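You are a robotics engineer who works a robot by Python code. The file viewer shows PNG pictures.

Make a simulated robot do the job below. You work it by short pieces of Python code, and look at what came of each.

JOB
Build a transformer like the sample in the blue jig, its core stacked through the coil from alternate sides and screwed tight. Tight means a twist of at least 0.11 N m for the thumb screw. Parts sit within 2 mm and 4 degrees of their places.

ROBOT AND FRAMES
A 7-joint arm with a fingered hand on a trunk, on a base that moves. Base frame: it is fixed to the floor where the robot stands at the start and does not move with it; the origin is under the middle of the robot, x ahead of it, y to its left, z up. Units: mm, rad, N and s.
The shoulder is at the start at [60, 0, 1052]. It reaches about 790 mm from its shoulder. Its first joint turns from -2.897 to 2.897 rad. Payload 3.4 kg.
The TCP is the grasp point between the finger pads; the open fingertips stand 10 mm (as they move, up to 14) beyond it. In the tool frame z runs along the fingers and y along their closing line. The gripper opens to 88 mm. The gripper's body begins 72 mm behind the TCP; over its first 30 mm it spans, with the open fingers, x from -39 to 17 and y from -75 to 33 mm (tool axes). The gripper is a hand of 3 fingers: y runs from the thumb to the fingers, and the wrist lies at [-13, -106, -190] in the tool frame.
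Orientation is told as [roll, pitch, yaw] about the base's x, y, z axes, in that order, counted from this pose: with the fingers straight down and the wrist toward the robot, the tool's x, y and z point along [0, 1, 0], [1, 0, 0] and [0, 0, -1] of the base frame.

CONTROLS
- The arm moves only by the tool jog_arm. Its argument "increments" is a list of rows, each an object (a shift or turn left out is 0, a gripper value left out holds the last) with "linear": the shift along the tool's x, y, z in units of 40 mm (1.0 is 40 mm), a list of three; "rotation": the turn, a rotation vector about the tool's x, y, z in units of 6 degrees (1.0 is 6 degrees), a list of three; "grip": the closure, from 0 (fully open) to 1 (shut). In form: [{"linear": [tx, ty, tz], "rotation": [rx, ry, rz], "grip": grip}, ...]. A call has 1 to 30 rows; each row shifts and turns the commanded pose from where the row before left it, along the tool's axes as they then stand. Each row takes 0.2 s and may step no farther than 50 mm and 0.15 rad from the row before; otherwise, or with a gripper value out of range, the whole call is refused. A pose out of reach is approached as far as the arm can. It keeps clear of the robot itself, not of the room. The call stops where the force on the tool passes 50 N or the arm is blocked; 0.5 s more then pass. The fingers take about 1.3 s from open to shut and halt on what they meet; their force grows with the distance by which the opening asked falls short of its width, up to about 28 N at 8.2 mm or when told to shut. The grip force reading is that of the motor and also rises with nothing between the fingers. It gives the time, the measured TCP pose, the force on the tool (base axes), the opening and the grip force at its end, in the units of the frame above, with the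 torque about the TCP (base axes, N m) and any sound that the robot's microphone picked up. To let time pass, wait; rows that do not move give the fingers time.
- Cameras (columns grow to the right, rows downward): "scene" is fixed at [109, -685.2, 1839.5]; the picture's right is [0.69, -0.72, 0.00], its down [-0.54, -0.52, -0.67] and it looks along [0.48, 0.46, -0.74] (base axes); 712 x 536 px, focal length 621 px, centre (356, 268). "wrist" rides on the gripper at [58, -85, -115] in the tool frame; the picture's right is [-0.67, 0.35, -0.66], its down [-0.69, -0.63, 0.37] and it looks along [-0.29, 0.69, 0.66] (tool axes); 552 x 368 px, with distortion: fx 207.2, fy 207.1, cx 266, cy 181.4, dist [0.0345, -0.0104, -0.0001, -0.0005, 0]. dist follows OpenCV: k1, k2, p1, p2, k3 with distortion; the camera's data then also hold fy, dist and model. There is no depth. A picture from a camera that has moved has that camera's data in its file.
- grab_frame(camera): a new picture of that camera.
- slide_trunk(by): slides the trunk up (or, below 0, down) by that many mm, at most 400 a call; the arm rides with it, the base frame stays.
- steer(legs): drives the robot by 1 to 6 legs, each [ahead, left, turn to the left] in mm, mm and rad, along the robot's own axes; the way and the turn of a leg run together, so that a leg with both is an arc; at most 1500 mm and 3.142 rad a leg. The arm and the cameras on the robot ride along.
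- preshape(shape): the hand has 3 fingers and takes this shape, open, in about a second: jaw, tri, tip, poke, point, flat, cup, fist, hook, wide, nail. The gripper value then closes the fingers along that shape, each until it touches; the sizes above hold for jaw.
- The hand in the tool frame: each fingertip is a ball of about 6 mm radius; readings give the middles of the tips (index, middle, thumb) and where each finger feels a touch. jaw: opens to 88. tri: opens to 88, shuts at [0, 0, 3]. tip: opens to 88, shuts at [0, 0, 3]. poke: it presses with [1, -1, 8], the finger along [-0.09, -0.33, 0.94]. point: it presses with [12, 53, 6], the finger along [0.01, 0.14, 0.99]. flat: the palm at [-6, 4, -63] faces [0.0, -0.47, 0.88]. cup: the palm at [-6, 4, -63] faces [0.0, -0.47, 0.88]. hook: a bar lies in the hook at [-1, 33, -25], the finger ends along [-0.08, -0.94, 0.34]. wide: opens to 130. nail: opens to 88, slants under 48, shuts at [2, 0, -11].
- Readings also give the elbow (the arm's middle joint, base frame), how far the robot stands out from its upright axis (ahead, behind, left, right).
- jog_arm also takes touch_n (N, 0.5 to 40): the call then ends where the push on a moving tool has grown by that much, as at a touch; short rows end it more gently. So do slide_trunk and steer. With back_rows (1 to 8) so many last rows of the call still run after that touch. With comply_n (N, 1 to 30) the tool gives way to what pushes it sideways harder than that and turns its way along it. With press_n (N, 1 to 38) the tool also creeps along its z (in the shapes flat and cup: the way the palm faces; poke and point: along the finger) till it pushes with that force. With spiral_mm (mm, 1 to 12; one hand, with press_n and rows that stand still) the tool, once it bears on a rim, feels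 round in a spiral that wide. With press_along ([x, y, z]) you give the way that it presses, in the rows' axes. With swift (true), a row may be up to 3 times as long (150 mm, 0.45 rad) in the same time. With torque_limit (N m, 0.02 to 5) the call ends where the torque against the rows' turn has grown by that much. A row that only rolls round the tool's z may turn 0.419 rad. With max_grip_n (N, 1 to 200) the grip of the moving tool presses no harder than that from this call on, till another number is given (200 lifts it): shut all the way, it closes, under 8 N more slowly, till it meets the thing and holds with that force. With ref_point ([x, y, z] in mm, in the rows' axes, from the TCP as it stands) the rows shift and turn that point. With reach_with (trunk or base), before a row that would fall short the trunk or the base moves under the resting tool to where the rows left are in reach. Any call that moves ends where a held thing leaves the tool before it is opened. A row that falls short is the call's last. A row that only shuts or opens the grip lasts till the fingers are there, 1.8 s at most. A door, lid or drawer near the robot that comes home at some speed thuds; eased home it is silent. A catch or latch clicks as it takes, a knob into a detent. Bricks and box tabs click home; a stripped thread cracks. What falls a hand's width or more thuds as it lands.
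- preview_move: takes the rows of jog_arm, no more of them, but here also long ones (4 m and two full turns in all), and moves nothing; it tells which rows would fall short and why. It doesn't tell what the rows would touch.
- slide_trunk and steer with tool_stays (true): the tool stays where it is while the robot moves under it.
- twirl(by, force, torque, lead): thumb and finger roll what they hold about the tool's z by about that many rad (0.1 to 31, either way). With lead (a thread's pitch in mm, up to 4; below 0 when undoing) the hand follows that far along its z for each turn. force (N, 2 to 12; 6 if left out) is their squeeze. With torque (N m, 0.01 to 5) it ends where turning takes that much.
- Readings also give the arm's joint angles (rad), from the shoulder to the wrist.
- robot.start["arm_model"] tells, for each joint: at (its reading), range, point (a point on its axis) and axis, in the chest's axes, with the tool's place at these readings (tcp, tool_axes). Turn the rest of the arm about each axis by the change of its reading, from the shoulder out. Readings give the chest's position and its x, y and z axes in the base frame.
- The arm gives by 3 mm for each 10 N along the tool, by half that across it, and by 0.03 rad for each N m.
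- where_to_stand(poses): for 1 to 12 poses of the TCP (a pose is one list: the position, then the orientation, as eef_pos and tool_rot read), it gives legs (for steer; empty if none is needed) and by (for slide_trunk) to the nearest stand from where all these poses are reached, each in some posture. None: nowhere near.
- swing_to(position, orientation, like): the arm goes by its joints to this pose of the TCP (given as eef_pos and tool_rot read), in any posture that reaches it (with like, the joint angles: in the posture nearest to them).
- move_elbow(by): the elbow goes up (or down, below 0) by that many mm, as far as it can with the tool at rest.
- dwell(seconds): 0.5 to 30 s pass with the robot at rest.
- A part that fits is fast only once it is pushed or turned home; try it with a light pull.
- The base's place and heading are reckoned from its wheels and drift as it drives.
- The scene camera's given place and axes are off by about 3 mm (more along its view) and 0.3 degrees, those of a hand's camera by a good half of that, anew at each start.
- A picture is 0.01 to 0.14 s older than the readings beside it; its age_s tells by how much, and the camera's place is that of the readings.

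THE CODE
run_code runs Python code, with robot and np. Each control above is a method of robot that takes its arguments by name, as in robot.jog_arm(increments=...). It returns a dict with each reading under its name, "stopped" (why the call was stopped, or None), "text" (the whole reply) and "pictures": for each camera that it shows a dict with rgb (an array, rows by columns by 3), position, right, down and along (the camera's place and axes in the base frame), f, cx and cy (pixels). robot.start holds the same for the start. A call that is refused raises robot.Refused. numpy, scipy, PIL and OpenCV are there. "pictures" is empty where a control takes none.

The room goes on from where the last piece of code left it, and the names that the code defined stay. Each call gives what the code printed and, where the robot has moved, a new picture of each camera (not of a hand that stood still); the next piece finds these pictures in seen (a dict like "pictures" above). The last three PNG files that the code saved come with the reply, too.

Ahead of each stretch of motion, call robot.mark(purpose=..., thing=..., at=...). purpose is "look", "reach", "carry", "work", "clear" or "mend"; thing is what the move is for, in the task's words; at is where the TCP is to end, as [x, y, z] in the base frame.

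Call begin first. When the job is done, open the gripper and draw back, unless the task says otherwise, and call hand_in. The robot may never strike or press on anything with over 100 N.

Request:
begin()

```text
The code runs in /workdir/runs/start0.
time_s: 0.0
eef_pos: [229.8, -252.2, 1137.4]
tool_rot: [-0.001, 0.0, -0.001]
ft_force: [0.6, 0.3, -0.5]
wrist_torque: [0.01, 0.01, 0.0]
gripper_width: 87.5
finger_force: 0.1
shape: jaw
fingertips: [[5.2, 48.6, 2.1], [-8.9, 50.3, 2.1], [0.1, -50.5, 1.6]]
joint angles: [0.806, -0.314, -0.417, 1.913, 0.494, 1.307, -1.299]
elbow: [14.0, 25.4, 1309.3]
trunk travel left (down, up): [-525.0, 65.0]
robot x, y, heading: [-0.1, -1.7, 0.007]
stands out: [294.0, 245.0, 240.0, 308.0]
chest position: [-1.0, -0.6, 1052.8]
chest axes: [[1.0, 0.0, 0.0004], [0.0, 1.0, -0.0001], [-0.0004, 0.0001, 1.0]]
at 0 s; pictures: scene, wrist
```

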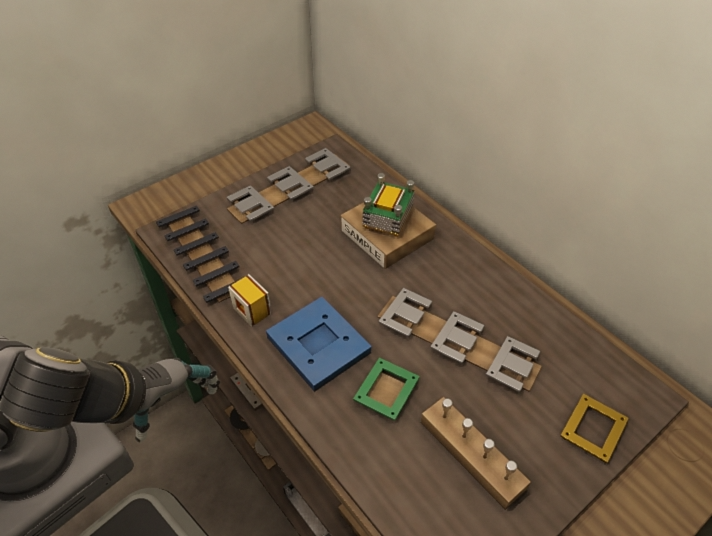

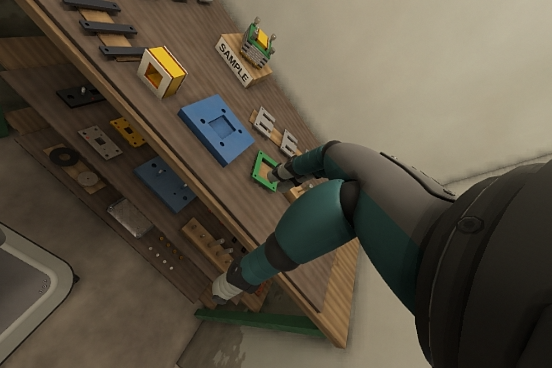

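```python
import numpy as np, cv2
from PIL import Image
s=robot.start
for k,v in s.items():
    if k not in('pictures','text'): print(k,v)
for c,p in s['pictures'].items():
    print(c,{k:(v if k!='rgb' else v.shape) for k,v in p.items()})
def crop(img,box,sc,name):
    im=Image.fromarray(img).crop(box)
    im=im.resize((im.width*sc,im.height*sc),Image.BICUBIC); im.save(name)
sc=s['pictures']['scene']['rgb']
crop(sc,(330,160,450,280),8,'a.png')
crop(sc,(140,130,380,350),5,'b.png')
crop(sc,(340,270,650,520),4,'c.png')
```

```text
stopped None
time_s 0.0
eef_pos [229.8, -252.2, 1137.4]
tool_rot [-0.001, 0.0, -0.001]
ft_force [0.6, 0.3, -0.5]
wrist_torque [0.01, 0.01, 0.0]
gripper_width 87.5
finger_force 0.1
shape jaw
fingertips [[5.2, 48.6, 2.1], [-8.9, 50.3, 2.1], [0.1, -50.5, 1.6]]
joint angles [0.806, -0.314, -0.417, 1.913, 0.494, 1.307, -1.299]
elbow [14.0, 25.4, 1309.3]
trunk travel left (down, up) [-525.0, 65.0]
robot x, y, heading [-0.1, -1.7, 0.007]
stands out [294.0, 245.0, 240.0, 308.0]
chest position [-1.0, -0.6, 1052.8]
chest axes [[1.0, 0.0, 0.0004], [0.0, 1.0, -0.0001], [-0.0004, 0.0001, 1.0]]
arm_model {'at': [0.80582, -0.31416, -0.41748, 1.91218, 0.49323, 1.30725, -1.2994], 'range': [[-2.86234, 2.86234], [-1.46608, 2.05949], [-2.56563, 2.56563], [0.03491, 2.56563], [-2.86234, 2.86234], [-2.00713, 2.00713], [-3.00197, 3.00197]], 'point': [[60.4, -0.1, -154.5], [60.5, -0.1, -0.9], [43.8, 17.3, 73.4], [15.4, 26.8, 256.4], [48.2, -68.9, 285.1], [124.9, -265.4, 274.0], [167.0, -265.4, 218.1]], 'axis': [[-0.0004, 0.0001, -1.0], [0.7214, 0.6925, -0.0002], [-0.2136, 0.2228, 0.9512], [0.9266, 0.3548, 0.125], [0.3632, -0.9302, -0.0525], [0.7699, 0.2679, 0.5792], [0.6012, -0.0001, -0.7991]], 'slides': [False, False, False, False, False, False, False], 'tcp': [230.7,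 -252.7, 84.1], 'tool_axes': [[0.0002, 1.0, 0.0], [1.0, -0.0002, -0.0008], [-0.0008, 0.0, -1.0]]}
scene {'position': array([ 109. , -685.2, 1839.5]), 'right': array([ 0.6935, -0.7204,  0.    ]), 'down': array([-0.5364, -0.5164, -0.6675]), 'along': array([ 0.4809,  0.463 , -0.7446]), 'f': 621.4, 'cx': 356.0, 'cy': 268.0, 'age_s': 0.023, 'rgb': (536, 712, 3)}
wrist {'position': array([ 143. , -193.5, 1254.8]), 'right': array([ 0.3483, -0.6702,  0.6554]), 'down': array([-0.629 , -0.6855, -0.3667]), 'along': array([ 0.695 , -0.2846, -0.6603]), 'f': 207.2, 'cx': 266.0, 'cy': 181.4, 'fy': 207.1, 'dist': array([ 0.0345, -0.0104, -0.0001, -0.0005,  0.    ]), 'model': 'radial', 'age_s': 0.023, 'rgb': (368, 552, 3)}
at 0 s; pictures: a.png, b.png, c.png
```

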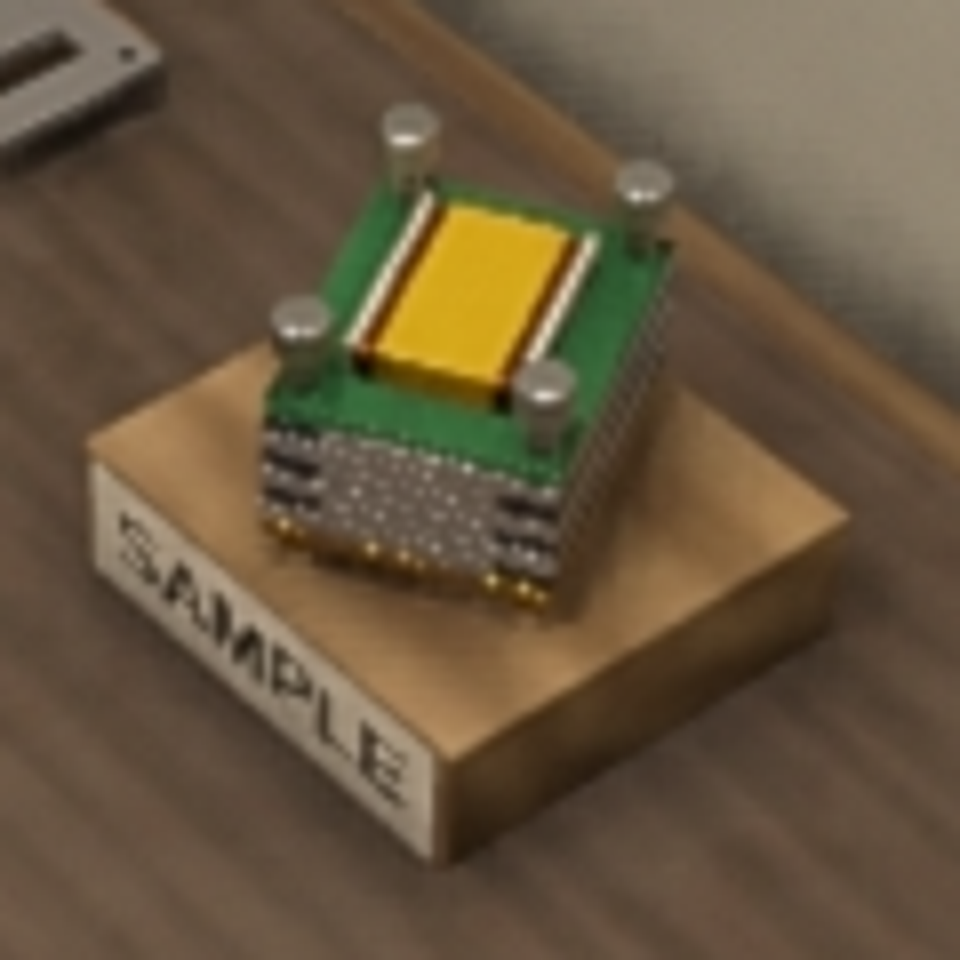

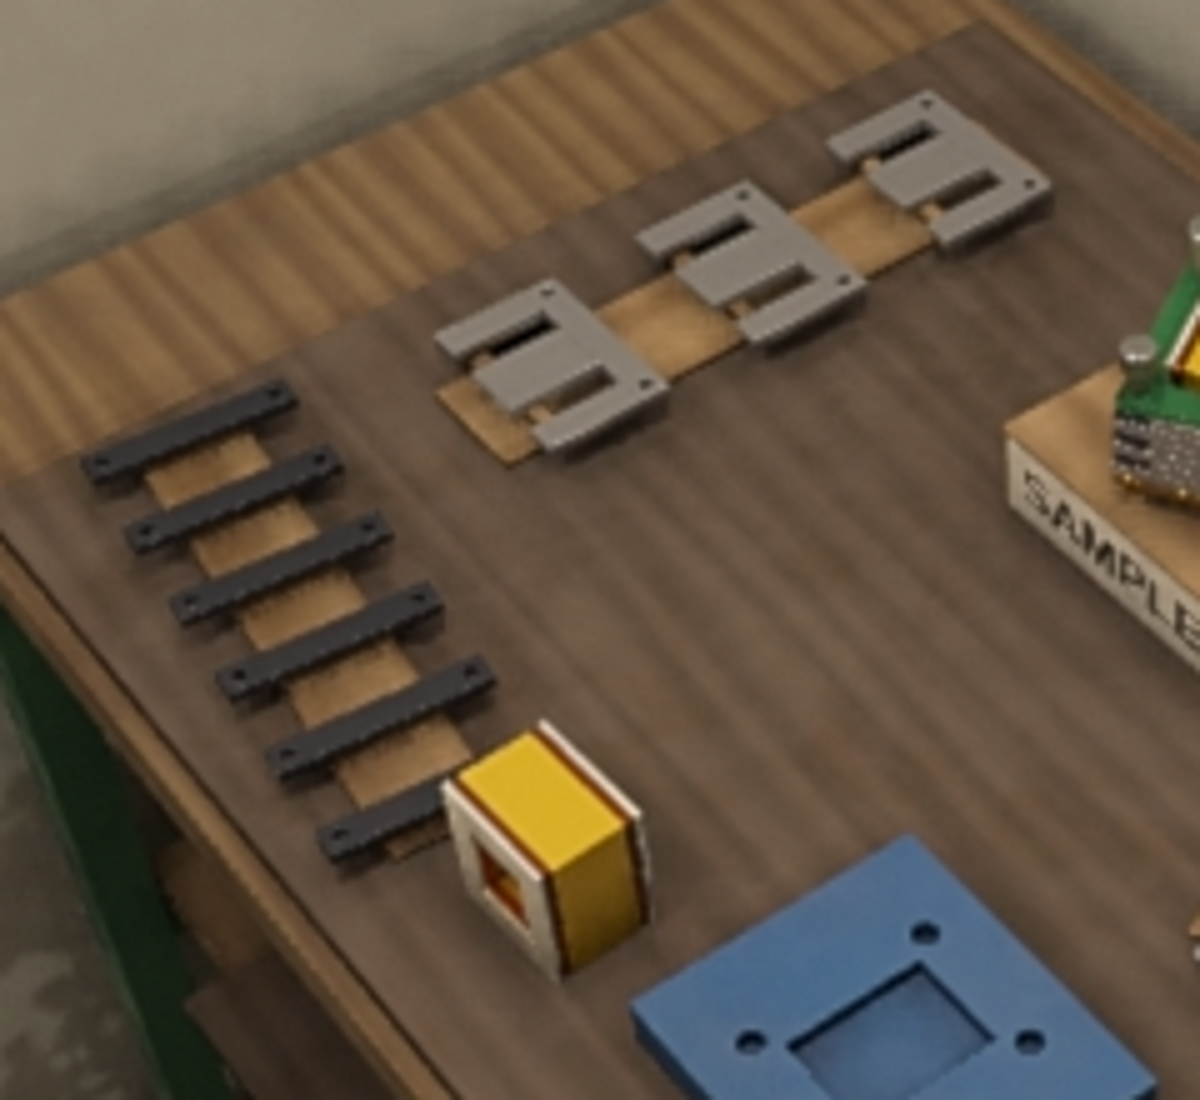

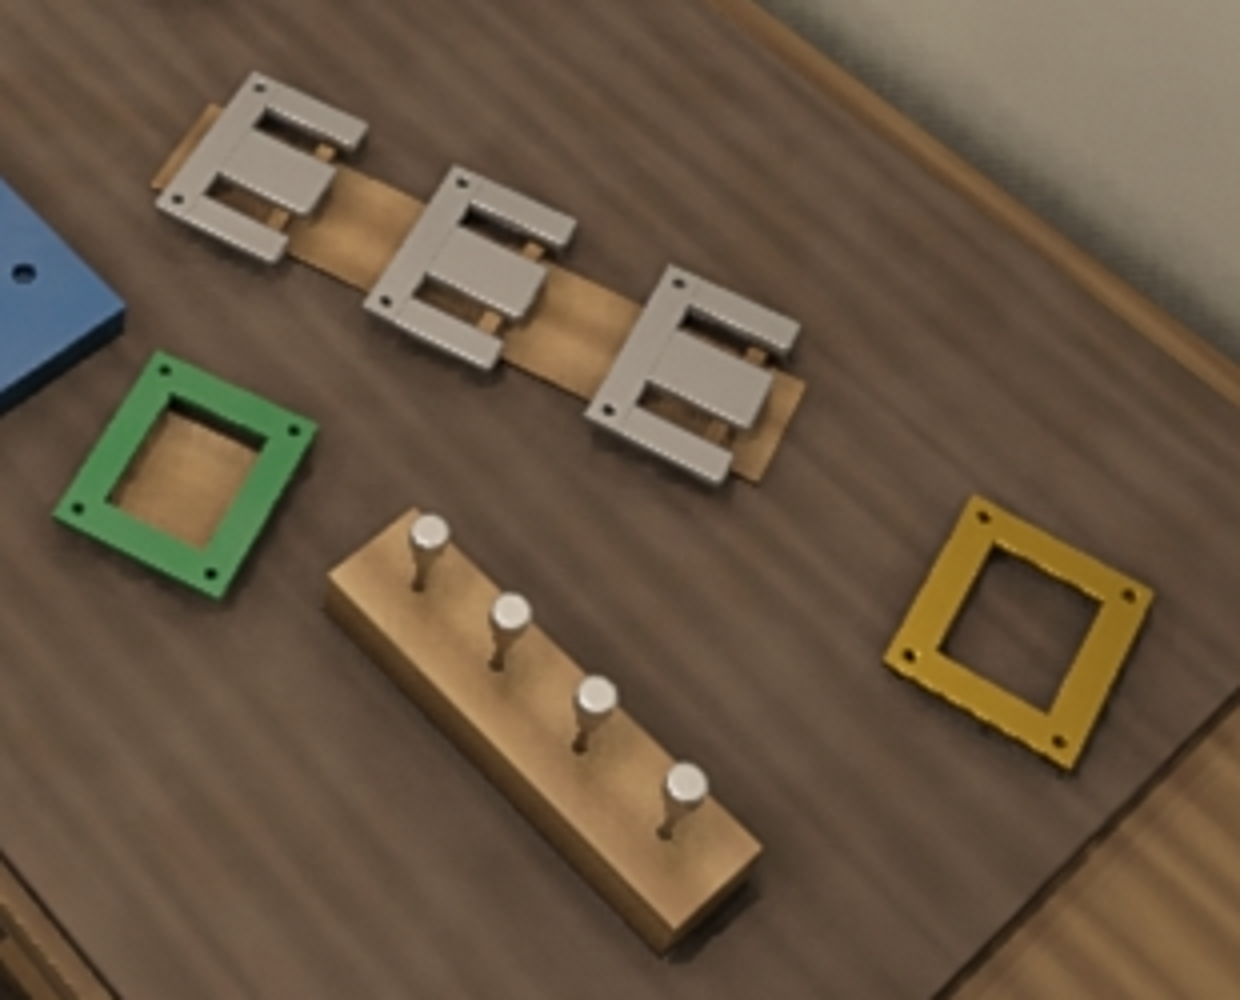

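```python
from scipy.spatial.transform import Rotation as Rot
from scipy.optimize import least_squares
def grab(cam,n=1):
    ps=[robot.grab_frame(camera=cam)['pictures'][cam] for i in range(n)]
    p=dict(ps[-1]); p['rgb']=np.clip(np.mean([q['rgb'].astype(float) for q in ps],0)+.5,0,255).astype(np.uint8)
    return p
def camR(p): return np.array([p['right'],p['down'],p['along']])
def Kd(p):
    K=np.array([[p['f'],0,p['cx']],[0,p.get('fy',p['f']),p['cy']],[0,0,1.]])
    return K,np.array(p.get('dist',np.zeros(5)),float)
def proj(p,X):
    X=np.atleast_2d(np.array(X,float)); c=(X-p['position'])@camR(p).T
    x=c[:,0]/c[:,2]; y=c[:,1]/c[:,2]; K,d=Kd(p)
    r2=x*x+y*y; k=1+d[0]*r2+d[1]*r2*r2+d[4]*r2**3
    xd=x*k+2*d[2]*x*y+d[3]*(r2+2*x*x); yd=y*k+d[2]*(r2+2*y*y)+2*d[3]*x*y
    return np.c_[K[0,0]*xd+K[0,2],K[1,1]*yd+K[1,2]]
def ray(p,uv):
    K,d=Kd(p); uv=np.array(uv,float).reshape(-1,1,2)
    n=cv2.undistortPointsIter(uv,K,d,None,None,(cv2.TERM_CRITERIA_COUNT|cv2.TERM_CRITERIA_EPS,50,1e-9)).reshape(-1,2)
    v=np.c_[n,np.ones(len(n))]@camR(p)
    return v/np.linalg.norm(v,axis=1)[:,None]
def onz(p,uv,z):
    v=ray(p,uv); t=(z-p['position'][2])/v[:,2]
    return p['position']+v*t[:,None]
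def tri(obs):
    A=np.zeros((3,3)); b=np.zeros(3)
    for p,uv in obs:
        v=ray(p,uv)[0]; M=np.eye(3)-np.outer(v,v); A+=M; b+=M@p['position']
    X=np.linalg.solve(A,b)
    return X,[np.round(proj(p,X)[0]-uv,2) for p,uv in obs]
def zoom(p,box,sc,name,pts=None,grid=10,gain=1.0):
    img=p['rgb'] if isinstance(p,dict) else p
    x0,y0,x1,y1=box
    c=np.clip(img[y0:y1,x0:x1].astype(float)*gain,0,255).astype(np.uint8)
    c=cv2.resize(c,None,fx=sc,fy=sc,interpolation=cv2.INTER_CUBIC)
    if grid:
        for x in range((x0//grid+1)*grid,x1,grid):
            X=int((x-x0+.5)*sc); cv2.line(c,(X,0),(X,8),(255,255,0),1); cv2.putText(c,str(x),(X-12,20),0,.35,(255,255,0),1)
        for y in range((y0//grid+1)*grid,y1,grid):
            Y=int((y-y0+.5)*sc); cv2.line(c,(0,Y),(8,Y),(255,255,0),1); cv2.putText(c,str(y),(10,Y+4),0,.35,(255,255,0),1)
    if pts is not None:
        for u,v in pts: cv2.drawMarker(c,(int((u-x0+.5)*sc),int((v-y0+.5)*sc)),(255,0,0),cv2.MARKER_CROSS,9,1)
    Image.fromarray(c).save(name)
S0=grab('scene',12); W0=grab('wrist',12)
zoom(S0,(340,165,440,270),10,'a.png')
zoom(W0,(120,5,320,200),5,'b.png')
zoom(S0,(220,265,430,425),6,'c.png')
```

```text
at 0 s; pictures: a.png, b.png, c.png
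```

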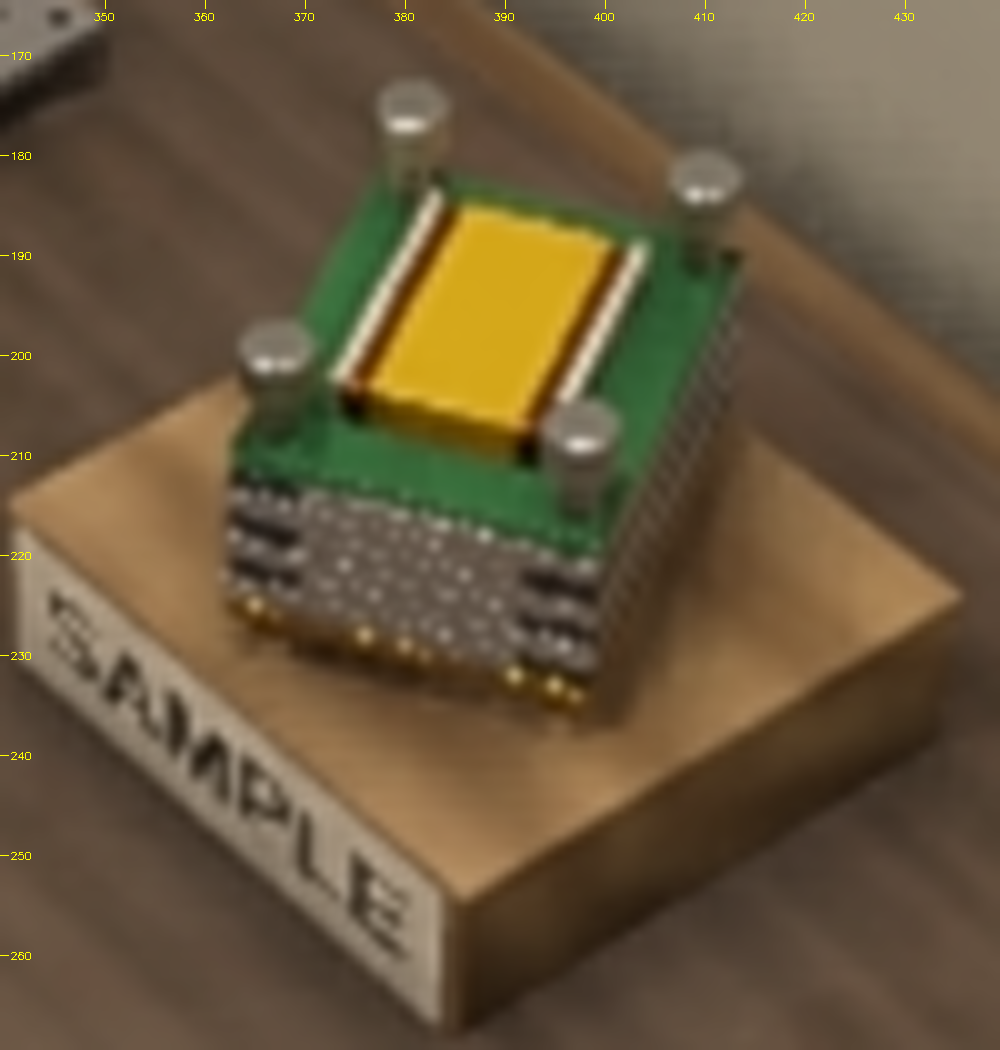

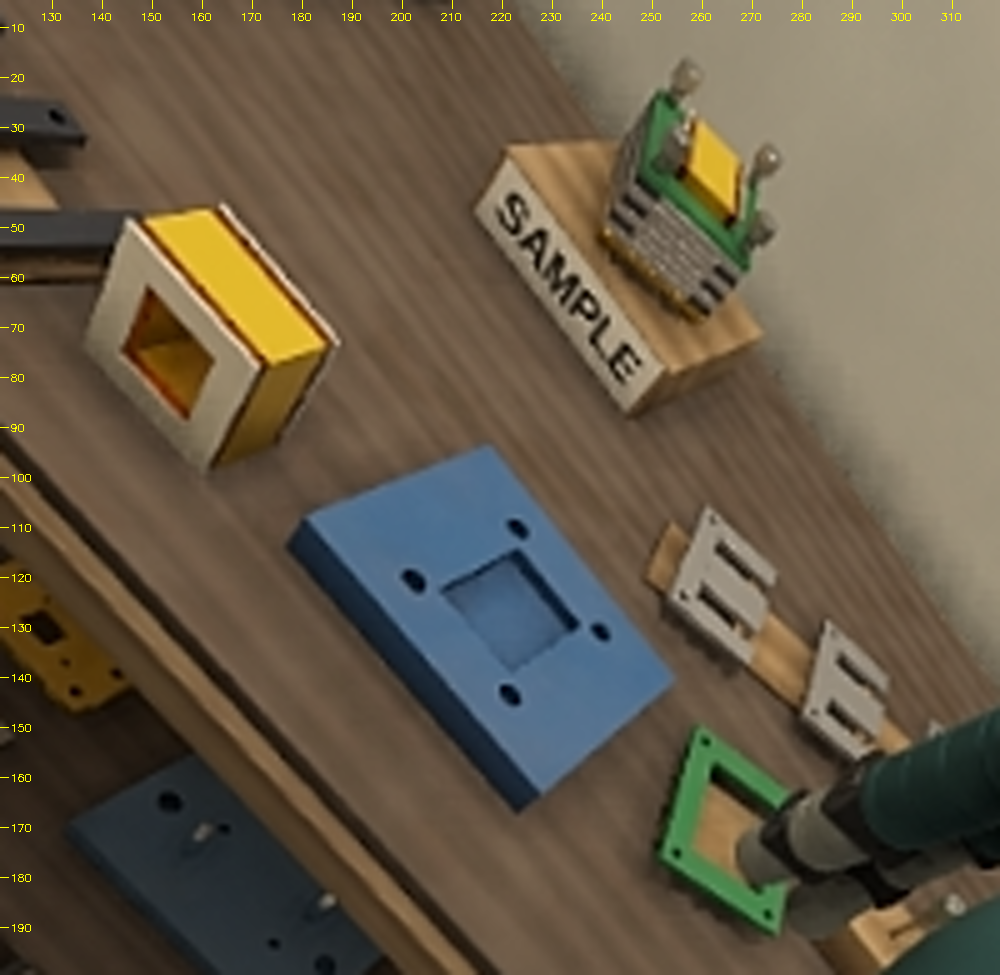

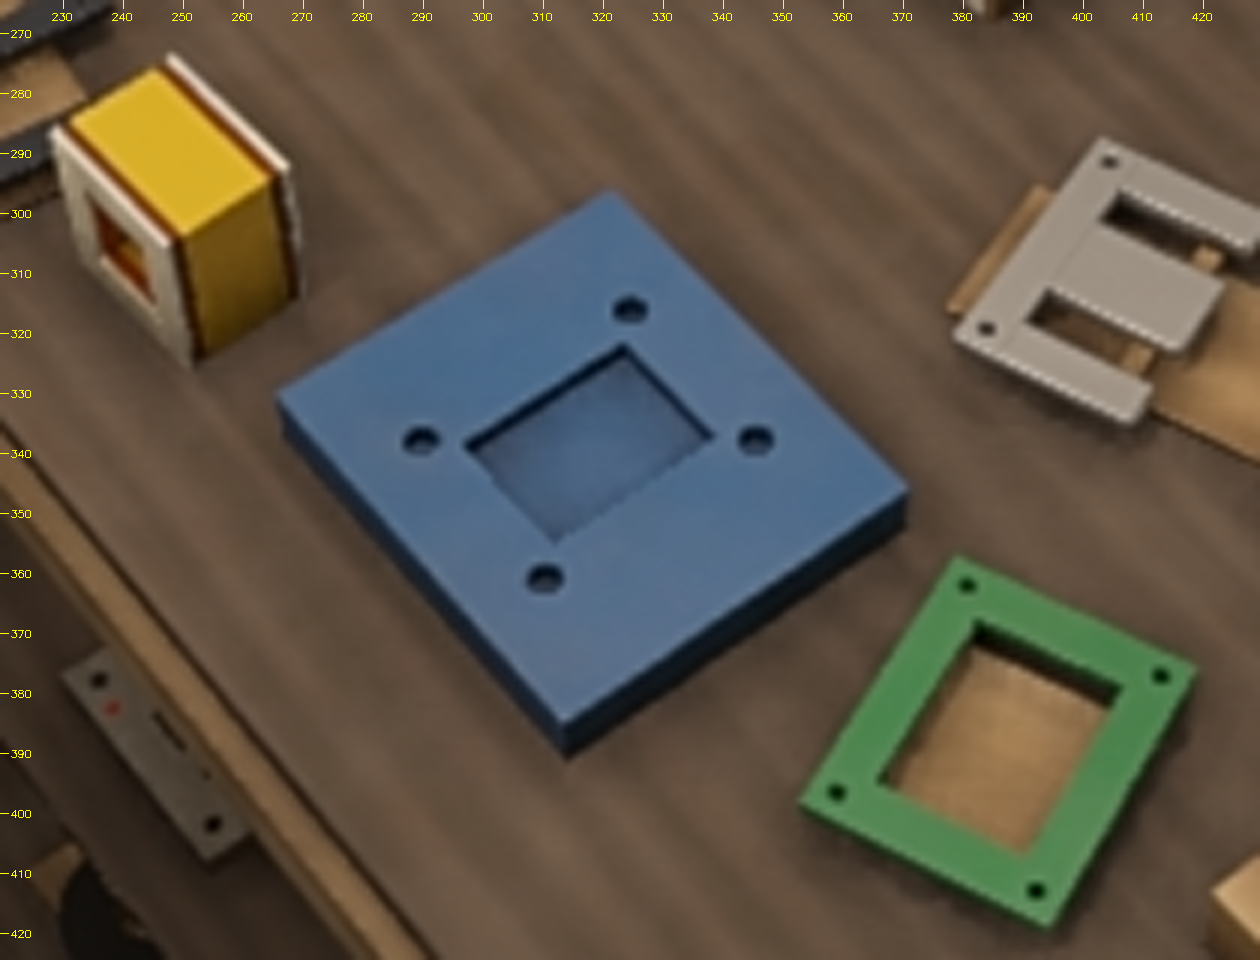

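```python
def z2p(x,y,box,sc): return np.array([x/sc+box[0]-.5,y/sc+box[1]-.5])
bs=(220,265); bw=(120,5)
pairs={'j1':((421,440),(414,580)),'j2':((630,309),(517,528)),'j3':((755,439),(600,631)),'j4':((545,577),(510,694)),
'jc1':((276,396),(305,516)),'jc2':((611,189),(488,443)),'jc3':((909,488),(675,679)),'jc4':((563,722),(541,791)),'jb4':((567,761),(521,812)),
'g1':((967,585),(706,741)),'g2':((837,792),(677,853)),'g3':((1036,890),(767,914)),
'e1':((1109,162),(711,520)),'e2':((987,328),(684,595)),
'c1':((50,131),(130,217)),'c2':((171,54),(222,203)),'c3':((291,166),(340,343)),'c4':((170,249),(257,368)),'cb':((190,368),(207,472))}
for k,(a,b) in pairs.items():
    X,r=tri([(S0,z2p(*a,bs,6)),(W0,z2p(*b,bw,5))]); print(k,X.round(1),r)
```

```text
j1 [ 503.6 -136.6  904.3] [array([0.08, 0.61]), array([ 0.02, -0.54])]
j2 [ 583.4 -146.2  903.8] [array([0.1 , 0.57]), array([ 0.01, -0.47])]
j3 [ 574.7 -209.9  904.6] [array([0.05, 0.54]), array([ 0.04, -0.4 ])]
j4 [ 495.6 -200.1  904.6] [array([0.01, 0.63]), array([ 0.07, -0.5 ])]
jc1 [484.2 -91.3 903.8] [array([0.08, 0.44]), array([-0.02, -0.43])]
jc2 [ 613.7 -106.1  903.1] [array([0.11, 0.42]), array([-0.01, -0.37])]
jc3 [ 594.5 -255.8  903.8] [array([0.03, 0.54]), array([ 0.05, -0.37])]
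jc4 [ 465.5 -239.5  904.7] [array([-0.04,  0.41]), array([ 0.07, -0.31])]
jb4 [ 464.3 -241.1  886.3] [array([-0.05,  0.44]), array([ 0.07, -0.33])]
g1 [ 582.5 -290.6  900.2] [array([0.  , 0.74]), array([ 0.08, -0.48])]
g2 [ 504.9 -311.   900.4] [array([-0.08,  0.83]), array([ 0.12, -0.55])]
g3 [ 521.7 -372.   899.4] [array([-0.1 ,  0.71]), array([ 0.11, -0.44])]
e1 [ 736.9 -212.8  899.1] [array([0.08, 0.43]), array([ 0.03, -0.29])]
e2 [ 657.8 -230.4  900.8] [array([0.05, 0.41]), array([ 0.03, -0.28])]
c1 [484.    9.  949.2] [array([0.09, 0.15]), array([-0.08, -0.25])]
c2 [531.5   7.8 947.1] [array([0.18, 0.33]), array([-0.13, -0.46])]
c3 [528.1 -54.3 945.7] [array([0.19, 0.5 ]), array([-0.08, -0.57])]
c4 [482.  -50.9 944.2] [array([0.05, 0.13]), array([-0.03, -0.17])]
cb [479.3 -52.6 886.3] [array([0.13, 0.55]), array([-0.06, -0.57])]
at 0 s; pictures: none, as the robot has not moved
```

```python
def ortho(p,cx,cy,z,hw,hh,ppm,name=None,yaw=0,marks=None,grid=10,gain=1.):
    # picture: up = local +x, left = local +y
    W=int(2*hw*ppm); H=int(2*hh*ppm)
    u,v=np.meshgrid(np.arange(W),np.arange(H))
    lx=hh-(v+.5)/ppm; ly=hw-(u+.5)/ppm
    c,s_=np.cos(yaw),np.sin(yaw)
    X=np.stack([cx+c*lx-s_*ly,cy+s_*lx+c*ly,np.full(lx.shape,z)],-1).reshape(-1,3)
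    uv=proj(p,X).reshape(H,W,2).astype(np.float32)
    im=cv2.remap(p['rgb'],uv[...,0],uv[...,1],cv2.INTER_CUBIC)
    if gain!=1: im=np.clip(im*float(gain),0,255).astype(np.uint8)
    if name:
        o=im.copy()
        if grid:
            ox,oy=(cx,cy) if yaw==0 else (0,0)
            for g in np.arange(np.ceil((oy-hw)/grid)*grid,oy+hw,grid):
                U=int((hw-(g-oy))*ppm); cv2.line(o,(U,0),(U,7),(255,255,0),1); cv2.putText(o,'%d'%g,(U-12,18),0,.33,(255,255,0),1)
            for g in np.arange(np.ceil((ox-hh)/grid)*grid,ox+hh,grid):
                V=int((hh-(g-ox))*ppm); cv2.line(o,(0,V),(7,V),(255,255,0),1); cv2.putText(o,'%d'%g,(9,V+4),0,.33,(255,255,0),1)
        if marks is not None:
            for poly in marks:
                poly=np.atleast_2d(poly)
                d=poly[:,:2]-[cx,cy]; a=d@[c,s_]; b=d@[-s_,c]
                pts=np.c_[(hw-b)*ppm-.5,(hh-a)*ppm-.5]
                if len(pts)==1: cv2.drawMarker(o,tuple(np.round(pts[0]).astype(int)),(255,0,0),cv2.MARKER_CROSS,9,1)
                else: cv2.polylines(o,[np.round(pts*16).astype(np.int32)],True,(255,0,0),1,cv2.LINE_AA,4)
        Image.fromarray(o).save(name)
    return im
ortho(S0,660,-170,900,580,260,1.3,'a.png',grid=50)
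ortho(S0,650,-380,900,330,200,2.2,'b.png',grid=20)
ortho(S0,660,130,900,200,230,2.6,'c.png',grid=20);
```

```text
at 0 s; pictures: a.png, b.png, c.png
```

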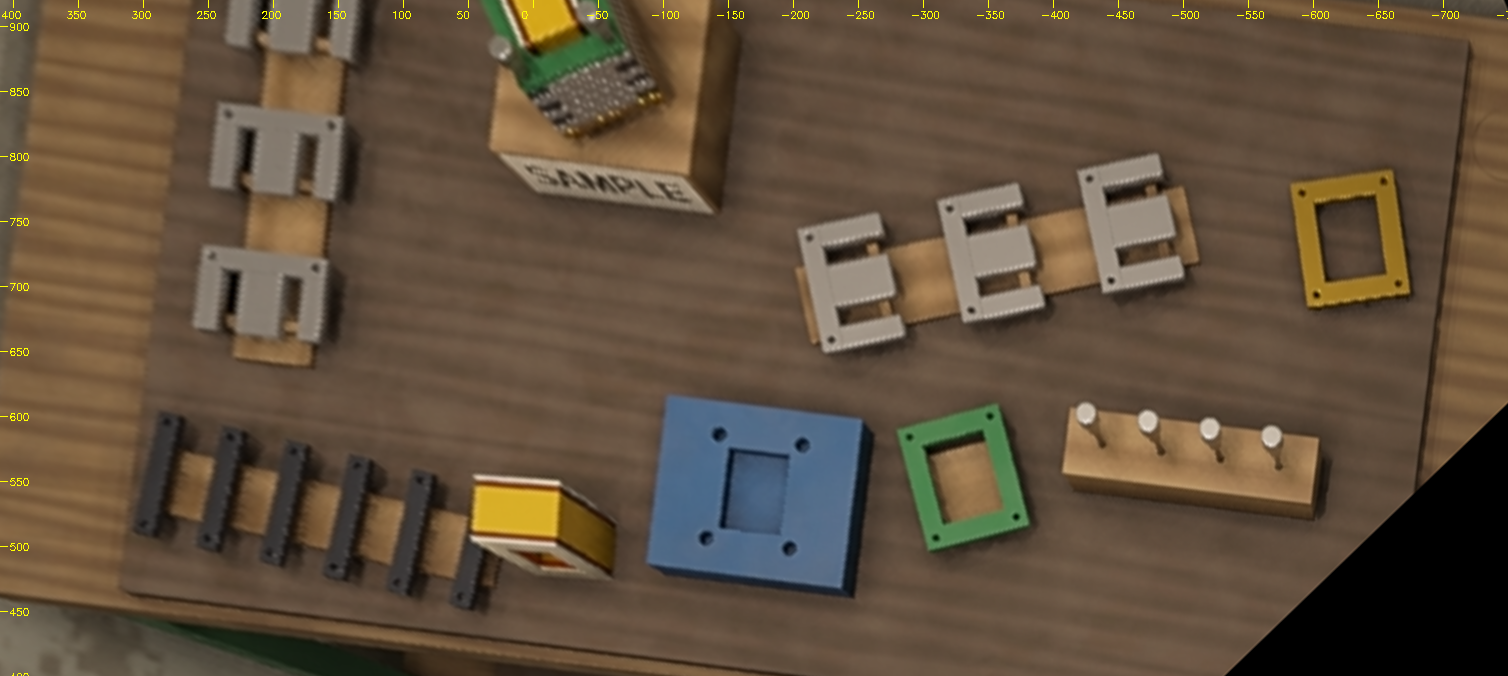

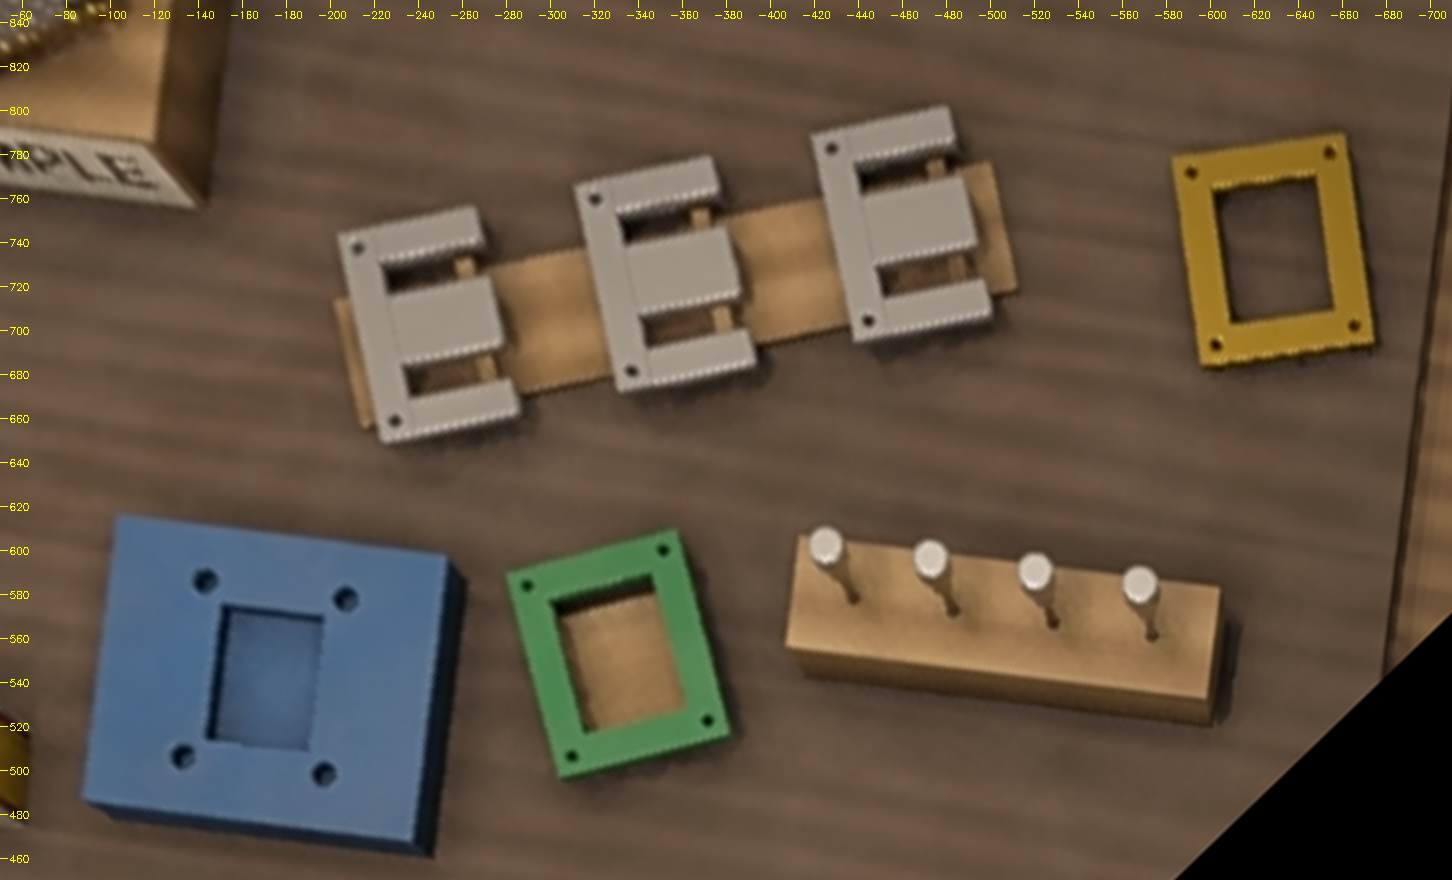

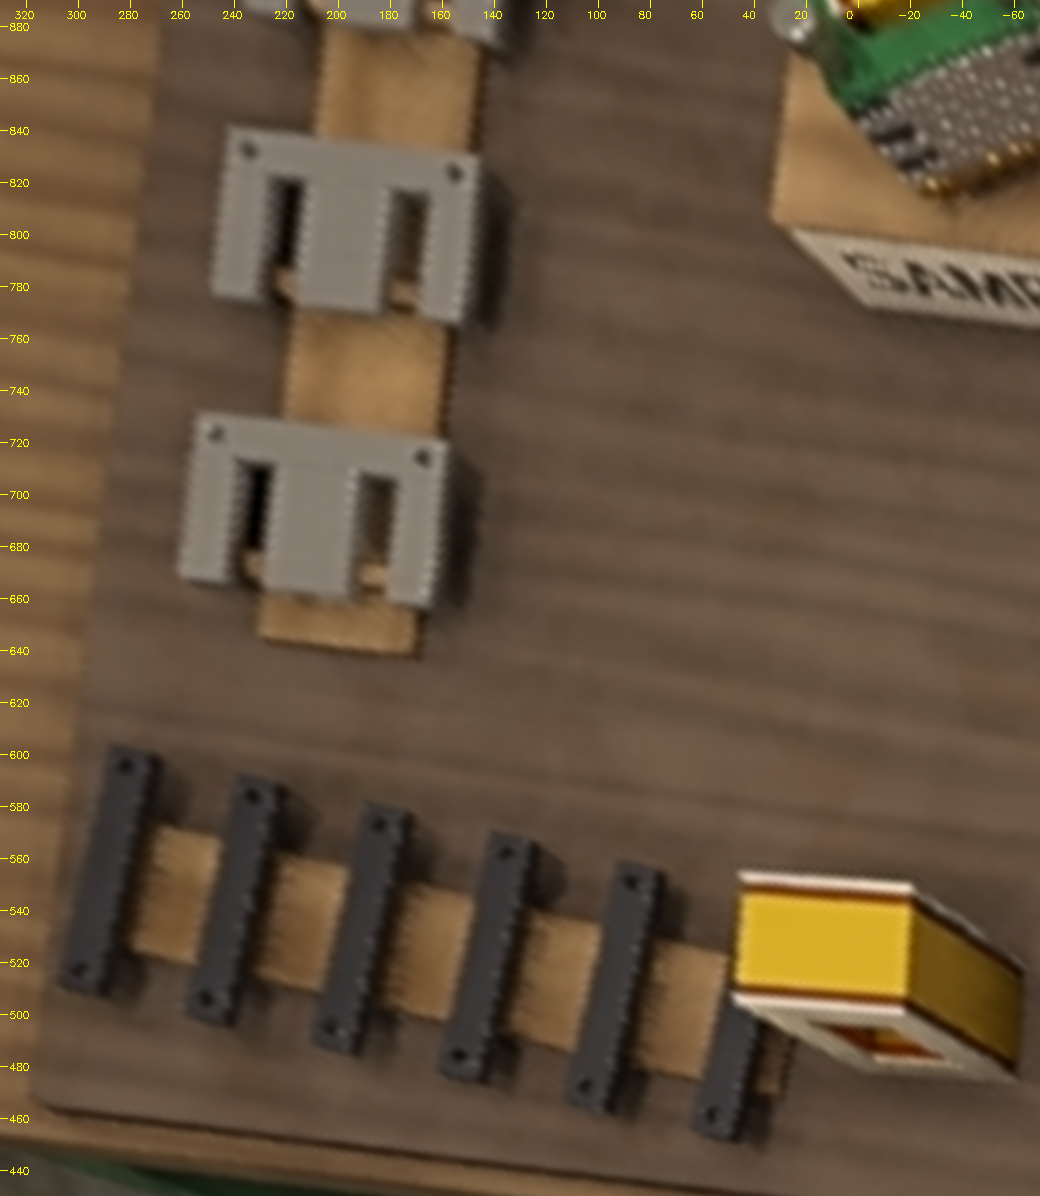

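```python
zoom(S0,(0,230,380,536),3,'a.png',grid=20,gain=1.8)
zoom(W0,(0,0,380,368),3,'b.png',grid=20,gain=1.6)
for nm,pose in {'farE84':[917,182,900,0,0,1.466],'midE84':[807,194,900,0,0,1.466],'nearE84':[698,206,900,0,0,1.466],'farE-6':[914,182,900,0,0,-.1],'brass':[735,-628,895,0,0,.14],'brass-82':[735,-628,895,0,0,-1.43],'jig':[539,-173,910,0,0,-.12]}.items():
    try:
        r=robot.where_to_stand(poses=[pose]); print(nm,r['text'])
    except Exception as e: print(nm,e)
```

```text
farE84 legs: None
by: None
midE84 legs: None
by: None
nearE84 legs: [[150.0, 75.0, 0.0]]
by: 0.0
farE-6 legs: None
by: None
brass legs: [[75.0, -525.0, 0.0]]
by: 0.0
brass-82 legs: None
by: None
jig legs: []
by: 0.0
at 0 s; pictures: scene, wrist, a.png, b.png
```

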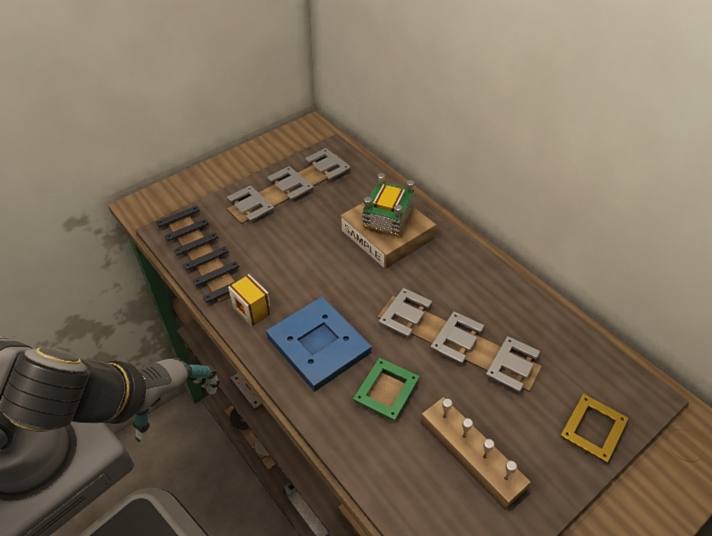

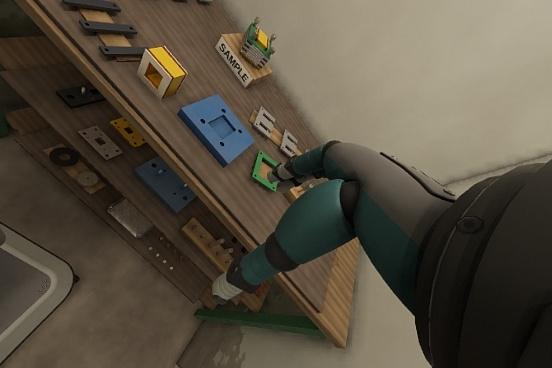

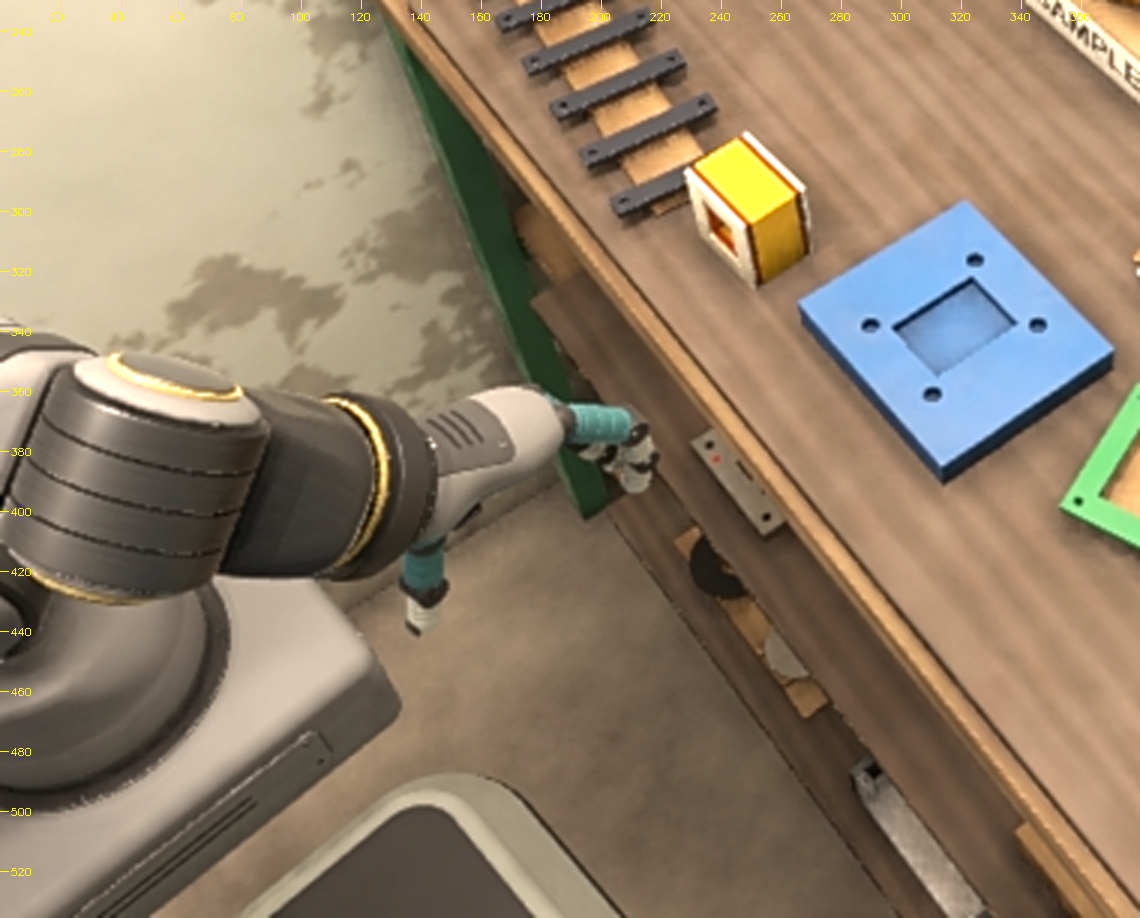

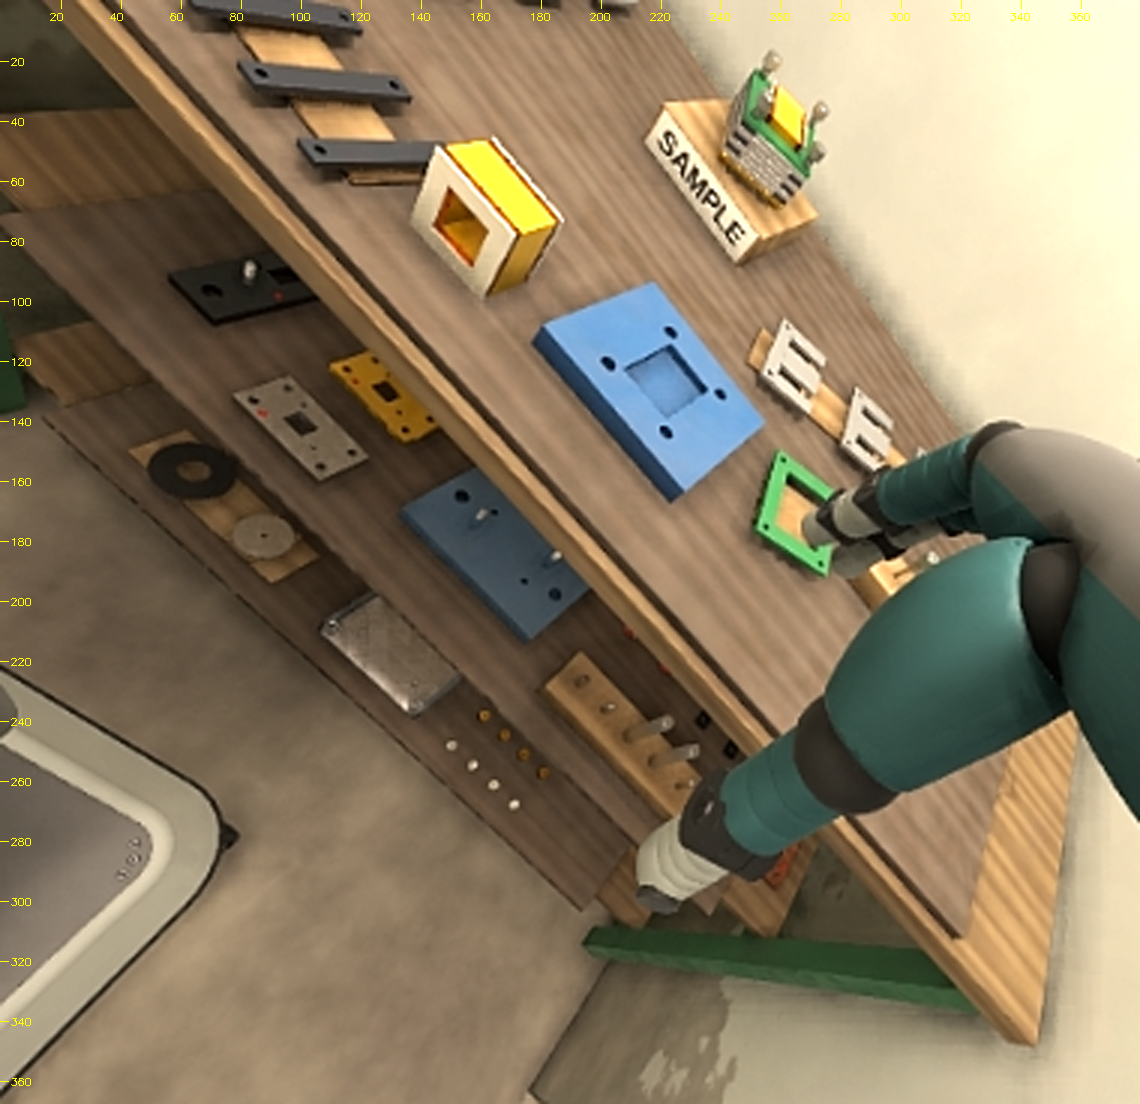

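```python
bs=(0,230);bw=(0,0)
pairs={'greyplate':((692,443),(232,394)),'greyplate2':((765,536),(324,480)),'discboard':((675,540),(130,453)),'discboard2':((806,717),(276,583)),'tin':((851,775),(320,629)),'shelfcorner':((531,302),(0,215))}
for k,(a,b) in pairs.items():
    X,r=tri([(S0,z2p(*a,bs,3)),(W0,z2p(*b,bw,3))]); print(k,X.round(1),r)
print('table edge',onz(S0,[z2p(410,20,bs,3),z2p(1130,815,bs,3)],884), onz(W0,[z2p(75,0,bw,3),z2p(1037,1040,bw,3)],884))
print('table corners',onz(S0,[(108,205),(313,110)],884))
for z in (100,150,200,250,300):
    print(z,'base',onz(S0,[z2p(240,917,bs,3),z2p(620,917,bs,3),z2p(460,772,bs,3)],z).round(0).tolist(),onz(W0,[z2p(0,667,bw,3),z2p(0,1095,bw,3),z2p(220,840,bw,3)],z).round(0).tolist())
for z in (800,850,900,950):
    print(z,'chest',onz(S0,[z2p(368,655,bs,3),z2p(315,585,bs,3),z2p(0,905,bs,3)],z).round(0).tolist())
for z in (150,200,250,300,350): print(z,'lowshelf edge',onz(S0,[z2p(610,515,bs,3),z2p(905,915,bs,3)],z).round(0).tolist(),onz(W0,[z2p(45,420,bw,3),z2p(580,910,bw,3)],z).round(0).tolist())
print('leg',onz(S0,[z2p(585,518,bs,3)],0),onz(W0,[z2p(585,945,bw,3)],0))
E=onz(S0,[(326,150),(346,166)],900);print(E)
```

```text
greyplate [489.2 115.5 506.4] [array([-0.02,  0.31]), array([ 0.02, -0.26])]
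greyplate2 [471.7  -1.9 521. ] [array([-0.06,  0.23]), array([ 0.06, -0.18])]
discboard [505.3 250.1 151. ] [array([-0.31,  1.07]), array([ 0.33, -0.77])]
discboard2 [475.4  11.3 159.5] [array([-0.13,  0.23]), array([ 0.11, -0.16])]
tin [455.9 -74.5 191.7] [array([-1.06,  2.  ]), array([ 0.89, -1.25])]
shelfcorner [480.5 329.1 511.2] [array([-0.02, -0.09]), array([0.02, 0.08])]
table edge [[ 462.78897573  315.90379399  884.        ]
 [ 399.12114893 -449.12262867  884.        ]] [[ 428.14917008  167.1206935   884.        ]
 [ 320.1673883  -760.32934393  884.        ]]
table corners [[ 473.89023784  448.06674772  884.        ]
 [1055.22535248  385.44045813  884.        ]]
100 base [[11.0, 262.0, 100.0], [249.0, 14.0, 100.0], [225.0, 232.0, 100.0]] [[248.0, 121.0, 100.0], [-39.0, -217.0, 100.0], [214.0, -187.0, 100.0]]
150 base [[14.0, 234.0, 150.0], [245.0, -6.0, 150.0], [222.0, 206.0, 150.0]] [[244.0, 108.0, 150.0], [-32.0, -216.0, 150.0], [211.0, -188.0, 150.0]]
200 base [[16.0, 207.0, 200.0], [241.0, -26.0, 200.0], [218.0, 179.0, 200.0]] [[239.0, 94.0, 200.0], [-24.0, -215.0, 200.0], [208.0, -188.0, 200.0]]
250 base [[19.0, 180.0, 250.0], [237.0, -46.0, 250.0], [215.0, 153.0, 250.0]] [[234.0, 80.0, 250.0], [-16.0, -214.0, 250.0], [205.0, -188.0, 250.0]]
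300 base [[22.0, 153.0, 300.0], [233.0, -66.0, 300.0], [212.0, 127.0, 300.0]] [[230.0, 67.0, 300.0], [-8.0, -213.0, 300.0], [202.0, -188.0, 300.0]]
800 chest [[181.0, -37.0, 800.0], [183.0, 26.0, 800.0], [-37.0, -20.0, 800.0]]
850 chest [[177.0, -68.0, 850.0], [180.0, -8.0, 850.0], [-30.0, -52.0, 850.0]]
900 chest [[174.0, -99.0, 900.0], [176.0, -42.0, 900.0], [-23.0, -84.0, 900.0]]
950 chest [[170.0, -131.0, 950.0], [172.0, -77.0, 950.0], [-16.0, -116.0, 950.0]]
150 lowshelf edge [[480.0, 323.0, 150.0], [420.0, -185.0, 150.0]] [[474.0, 326.0, 150.0], [354.0, -643.0, 150.0]]
200 lowshelf edge [[469.0, 294.0, 200.0], [411.0, -200.0, 200.0]] [[459.0, 303.0, 200.0], [344.0, -623.0, 200.0]]
250 lowshelf edge [[458.0, 264.0, 250.0], [401.0, -215.0, 250.0]] [[444.0, 279.0, 250.0], [335.0, -602.0, 250.0]]
300 lowshelf edge [[447.0, 234.0, 300.0], [392.0, -230.0, 300.0]] [[429.0, 256.0, 300.0], [325.0, -582.0, 300.0]]
350 lowshelf edge [[436.0, 204.0, 350.0], [383.0, -244.0, 350.0]] [[414.0, 232.0, 350.0], [316.0, -562.0, 350.0]]
leg [[491.6022316  429.88746285   0.        ]] [[ 343.86546085 -745.98188618    0.        ]]
[[944.23553617 220.83874582 900.        ]
 [934.21901116 142.34256335 900.        ]]
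at 0 s; pictures: none, as the robot has not moved
```

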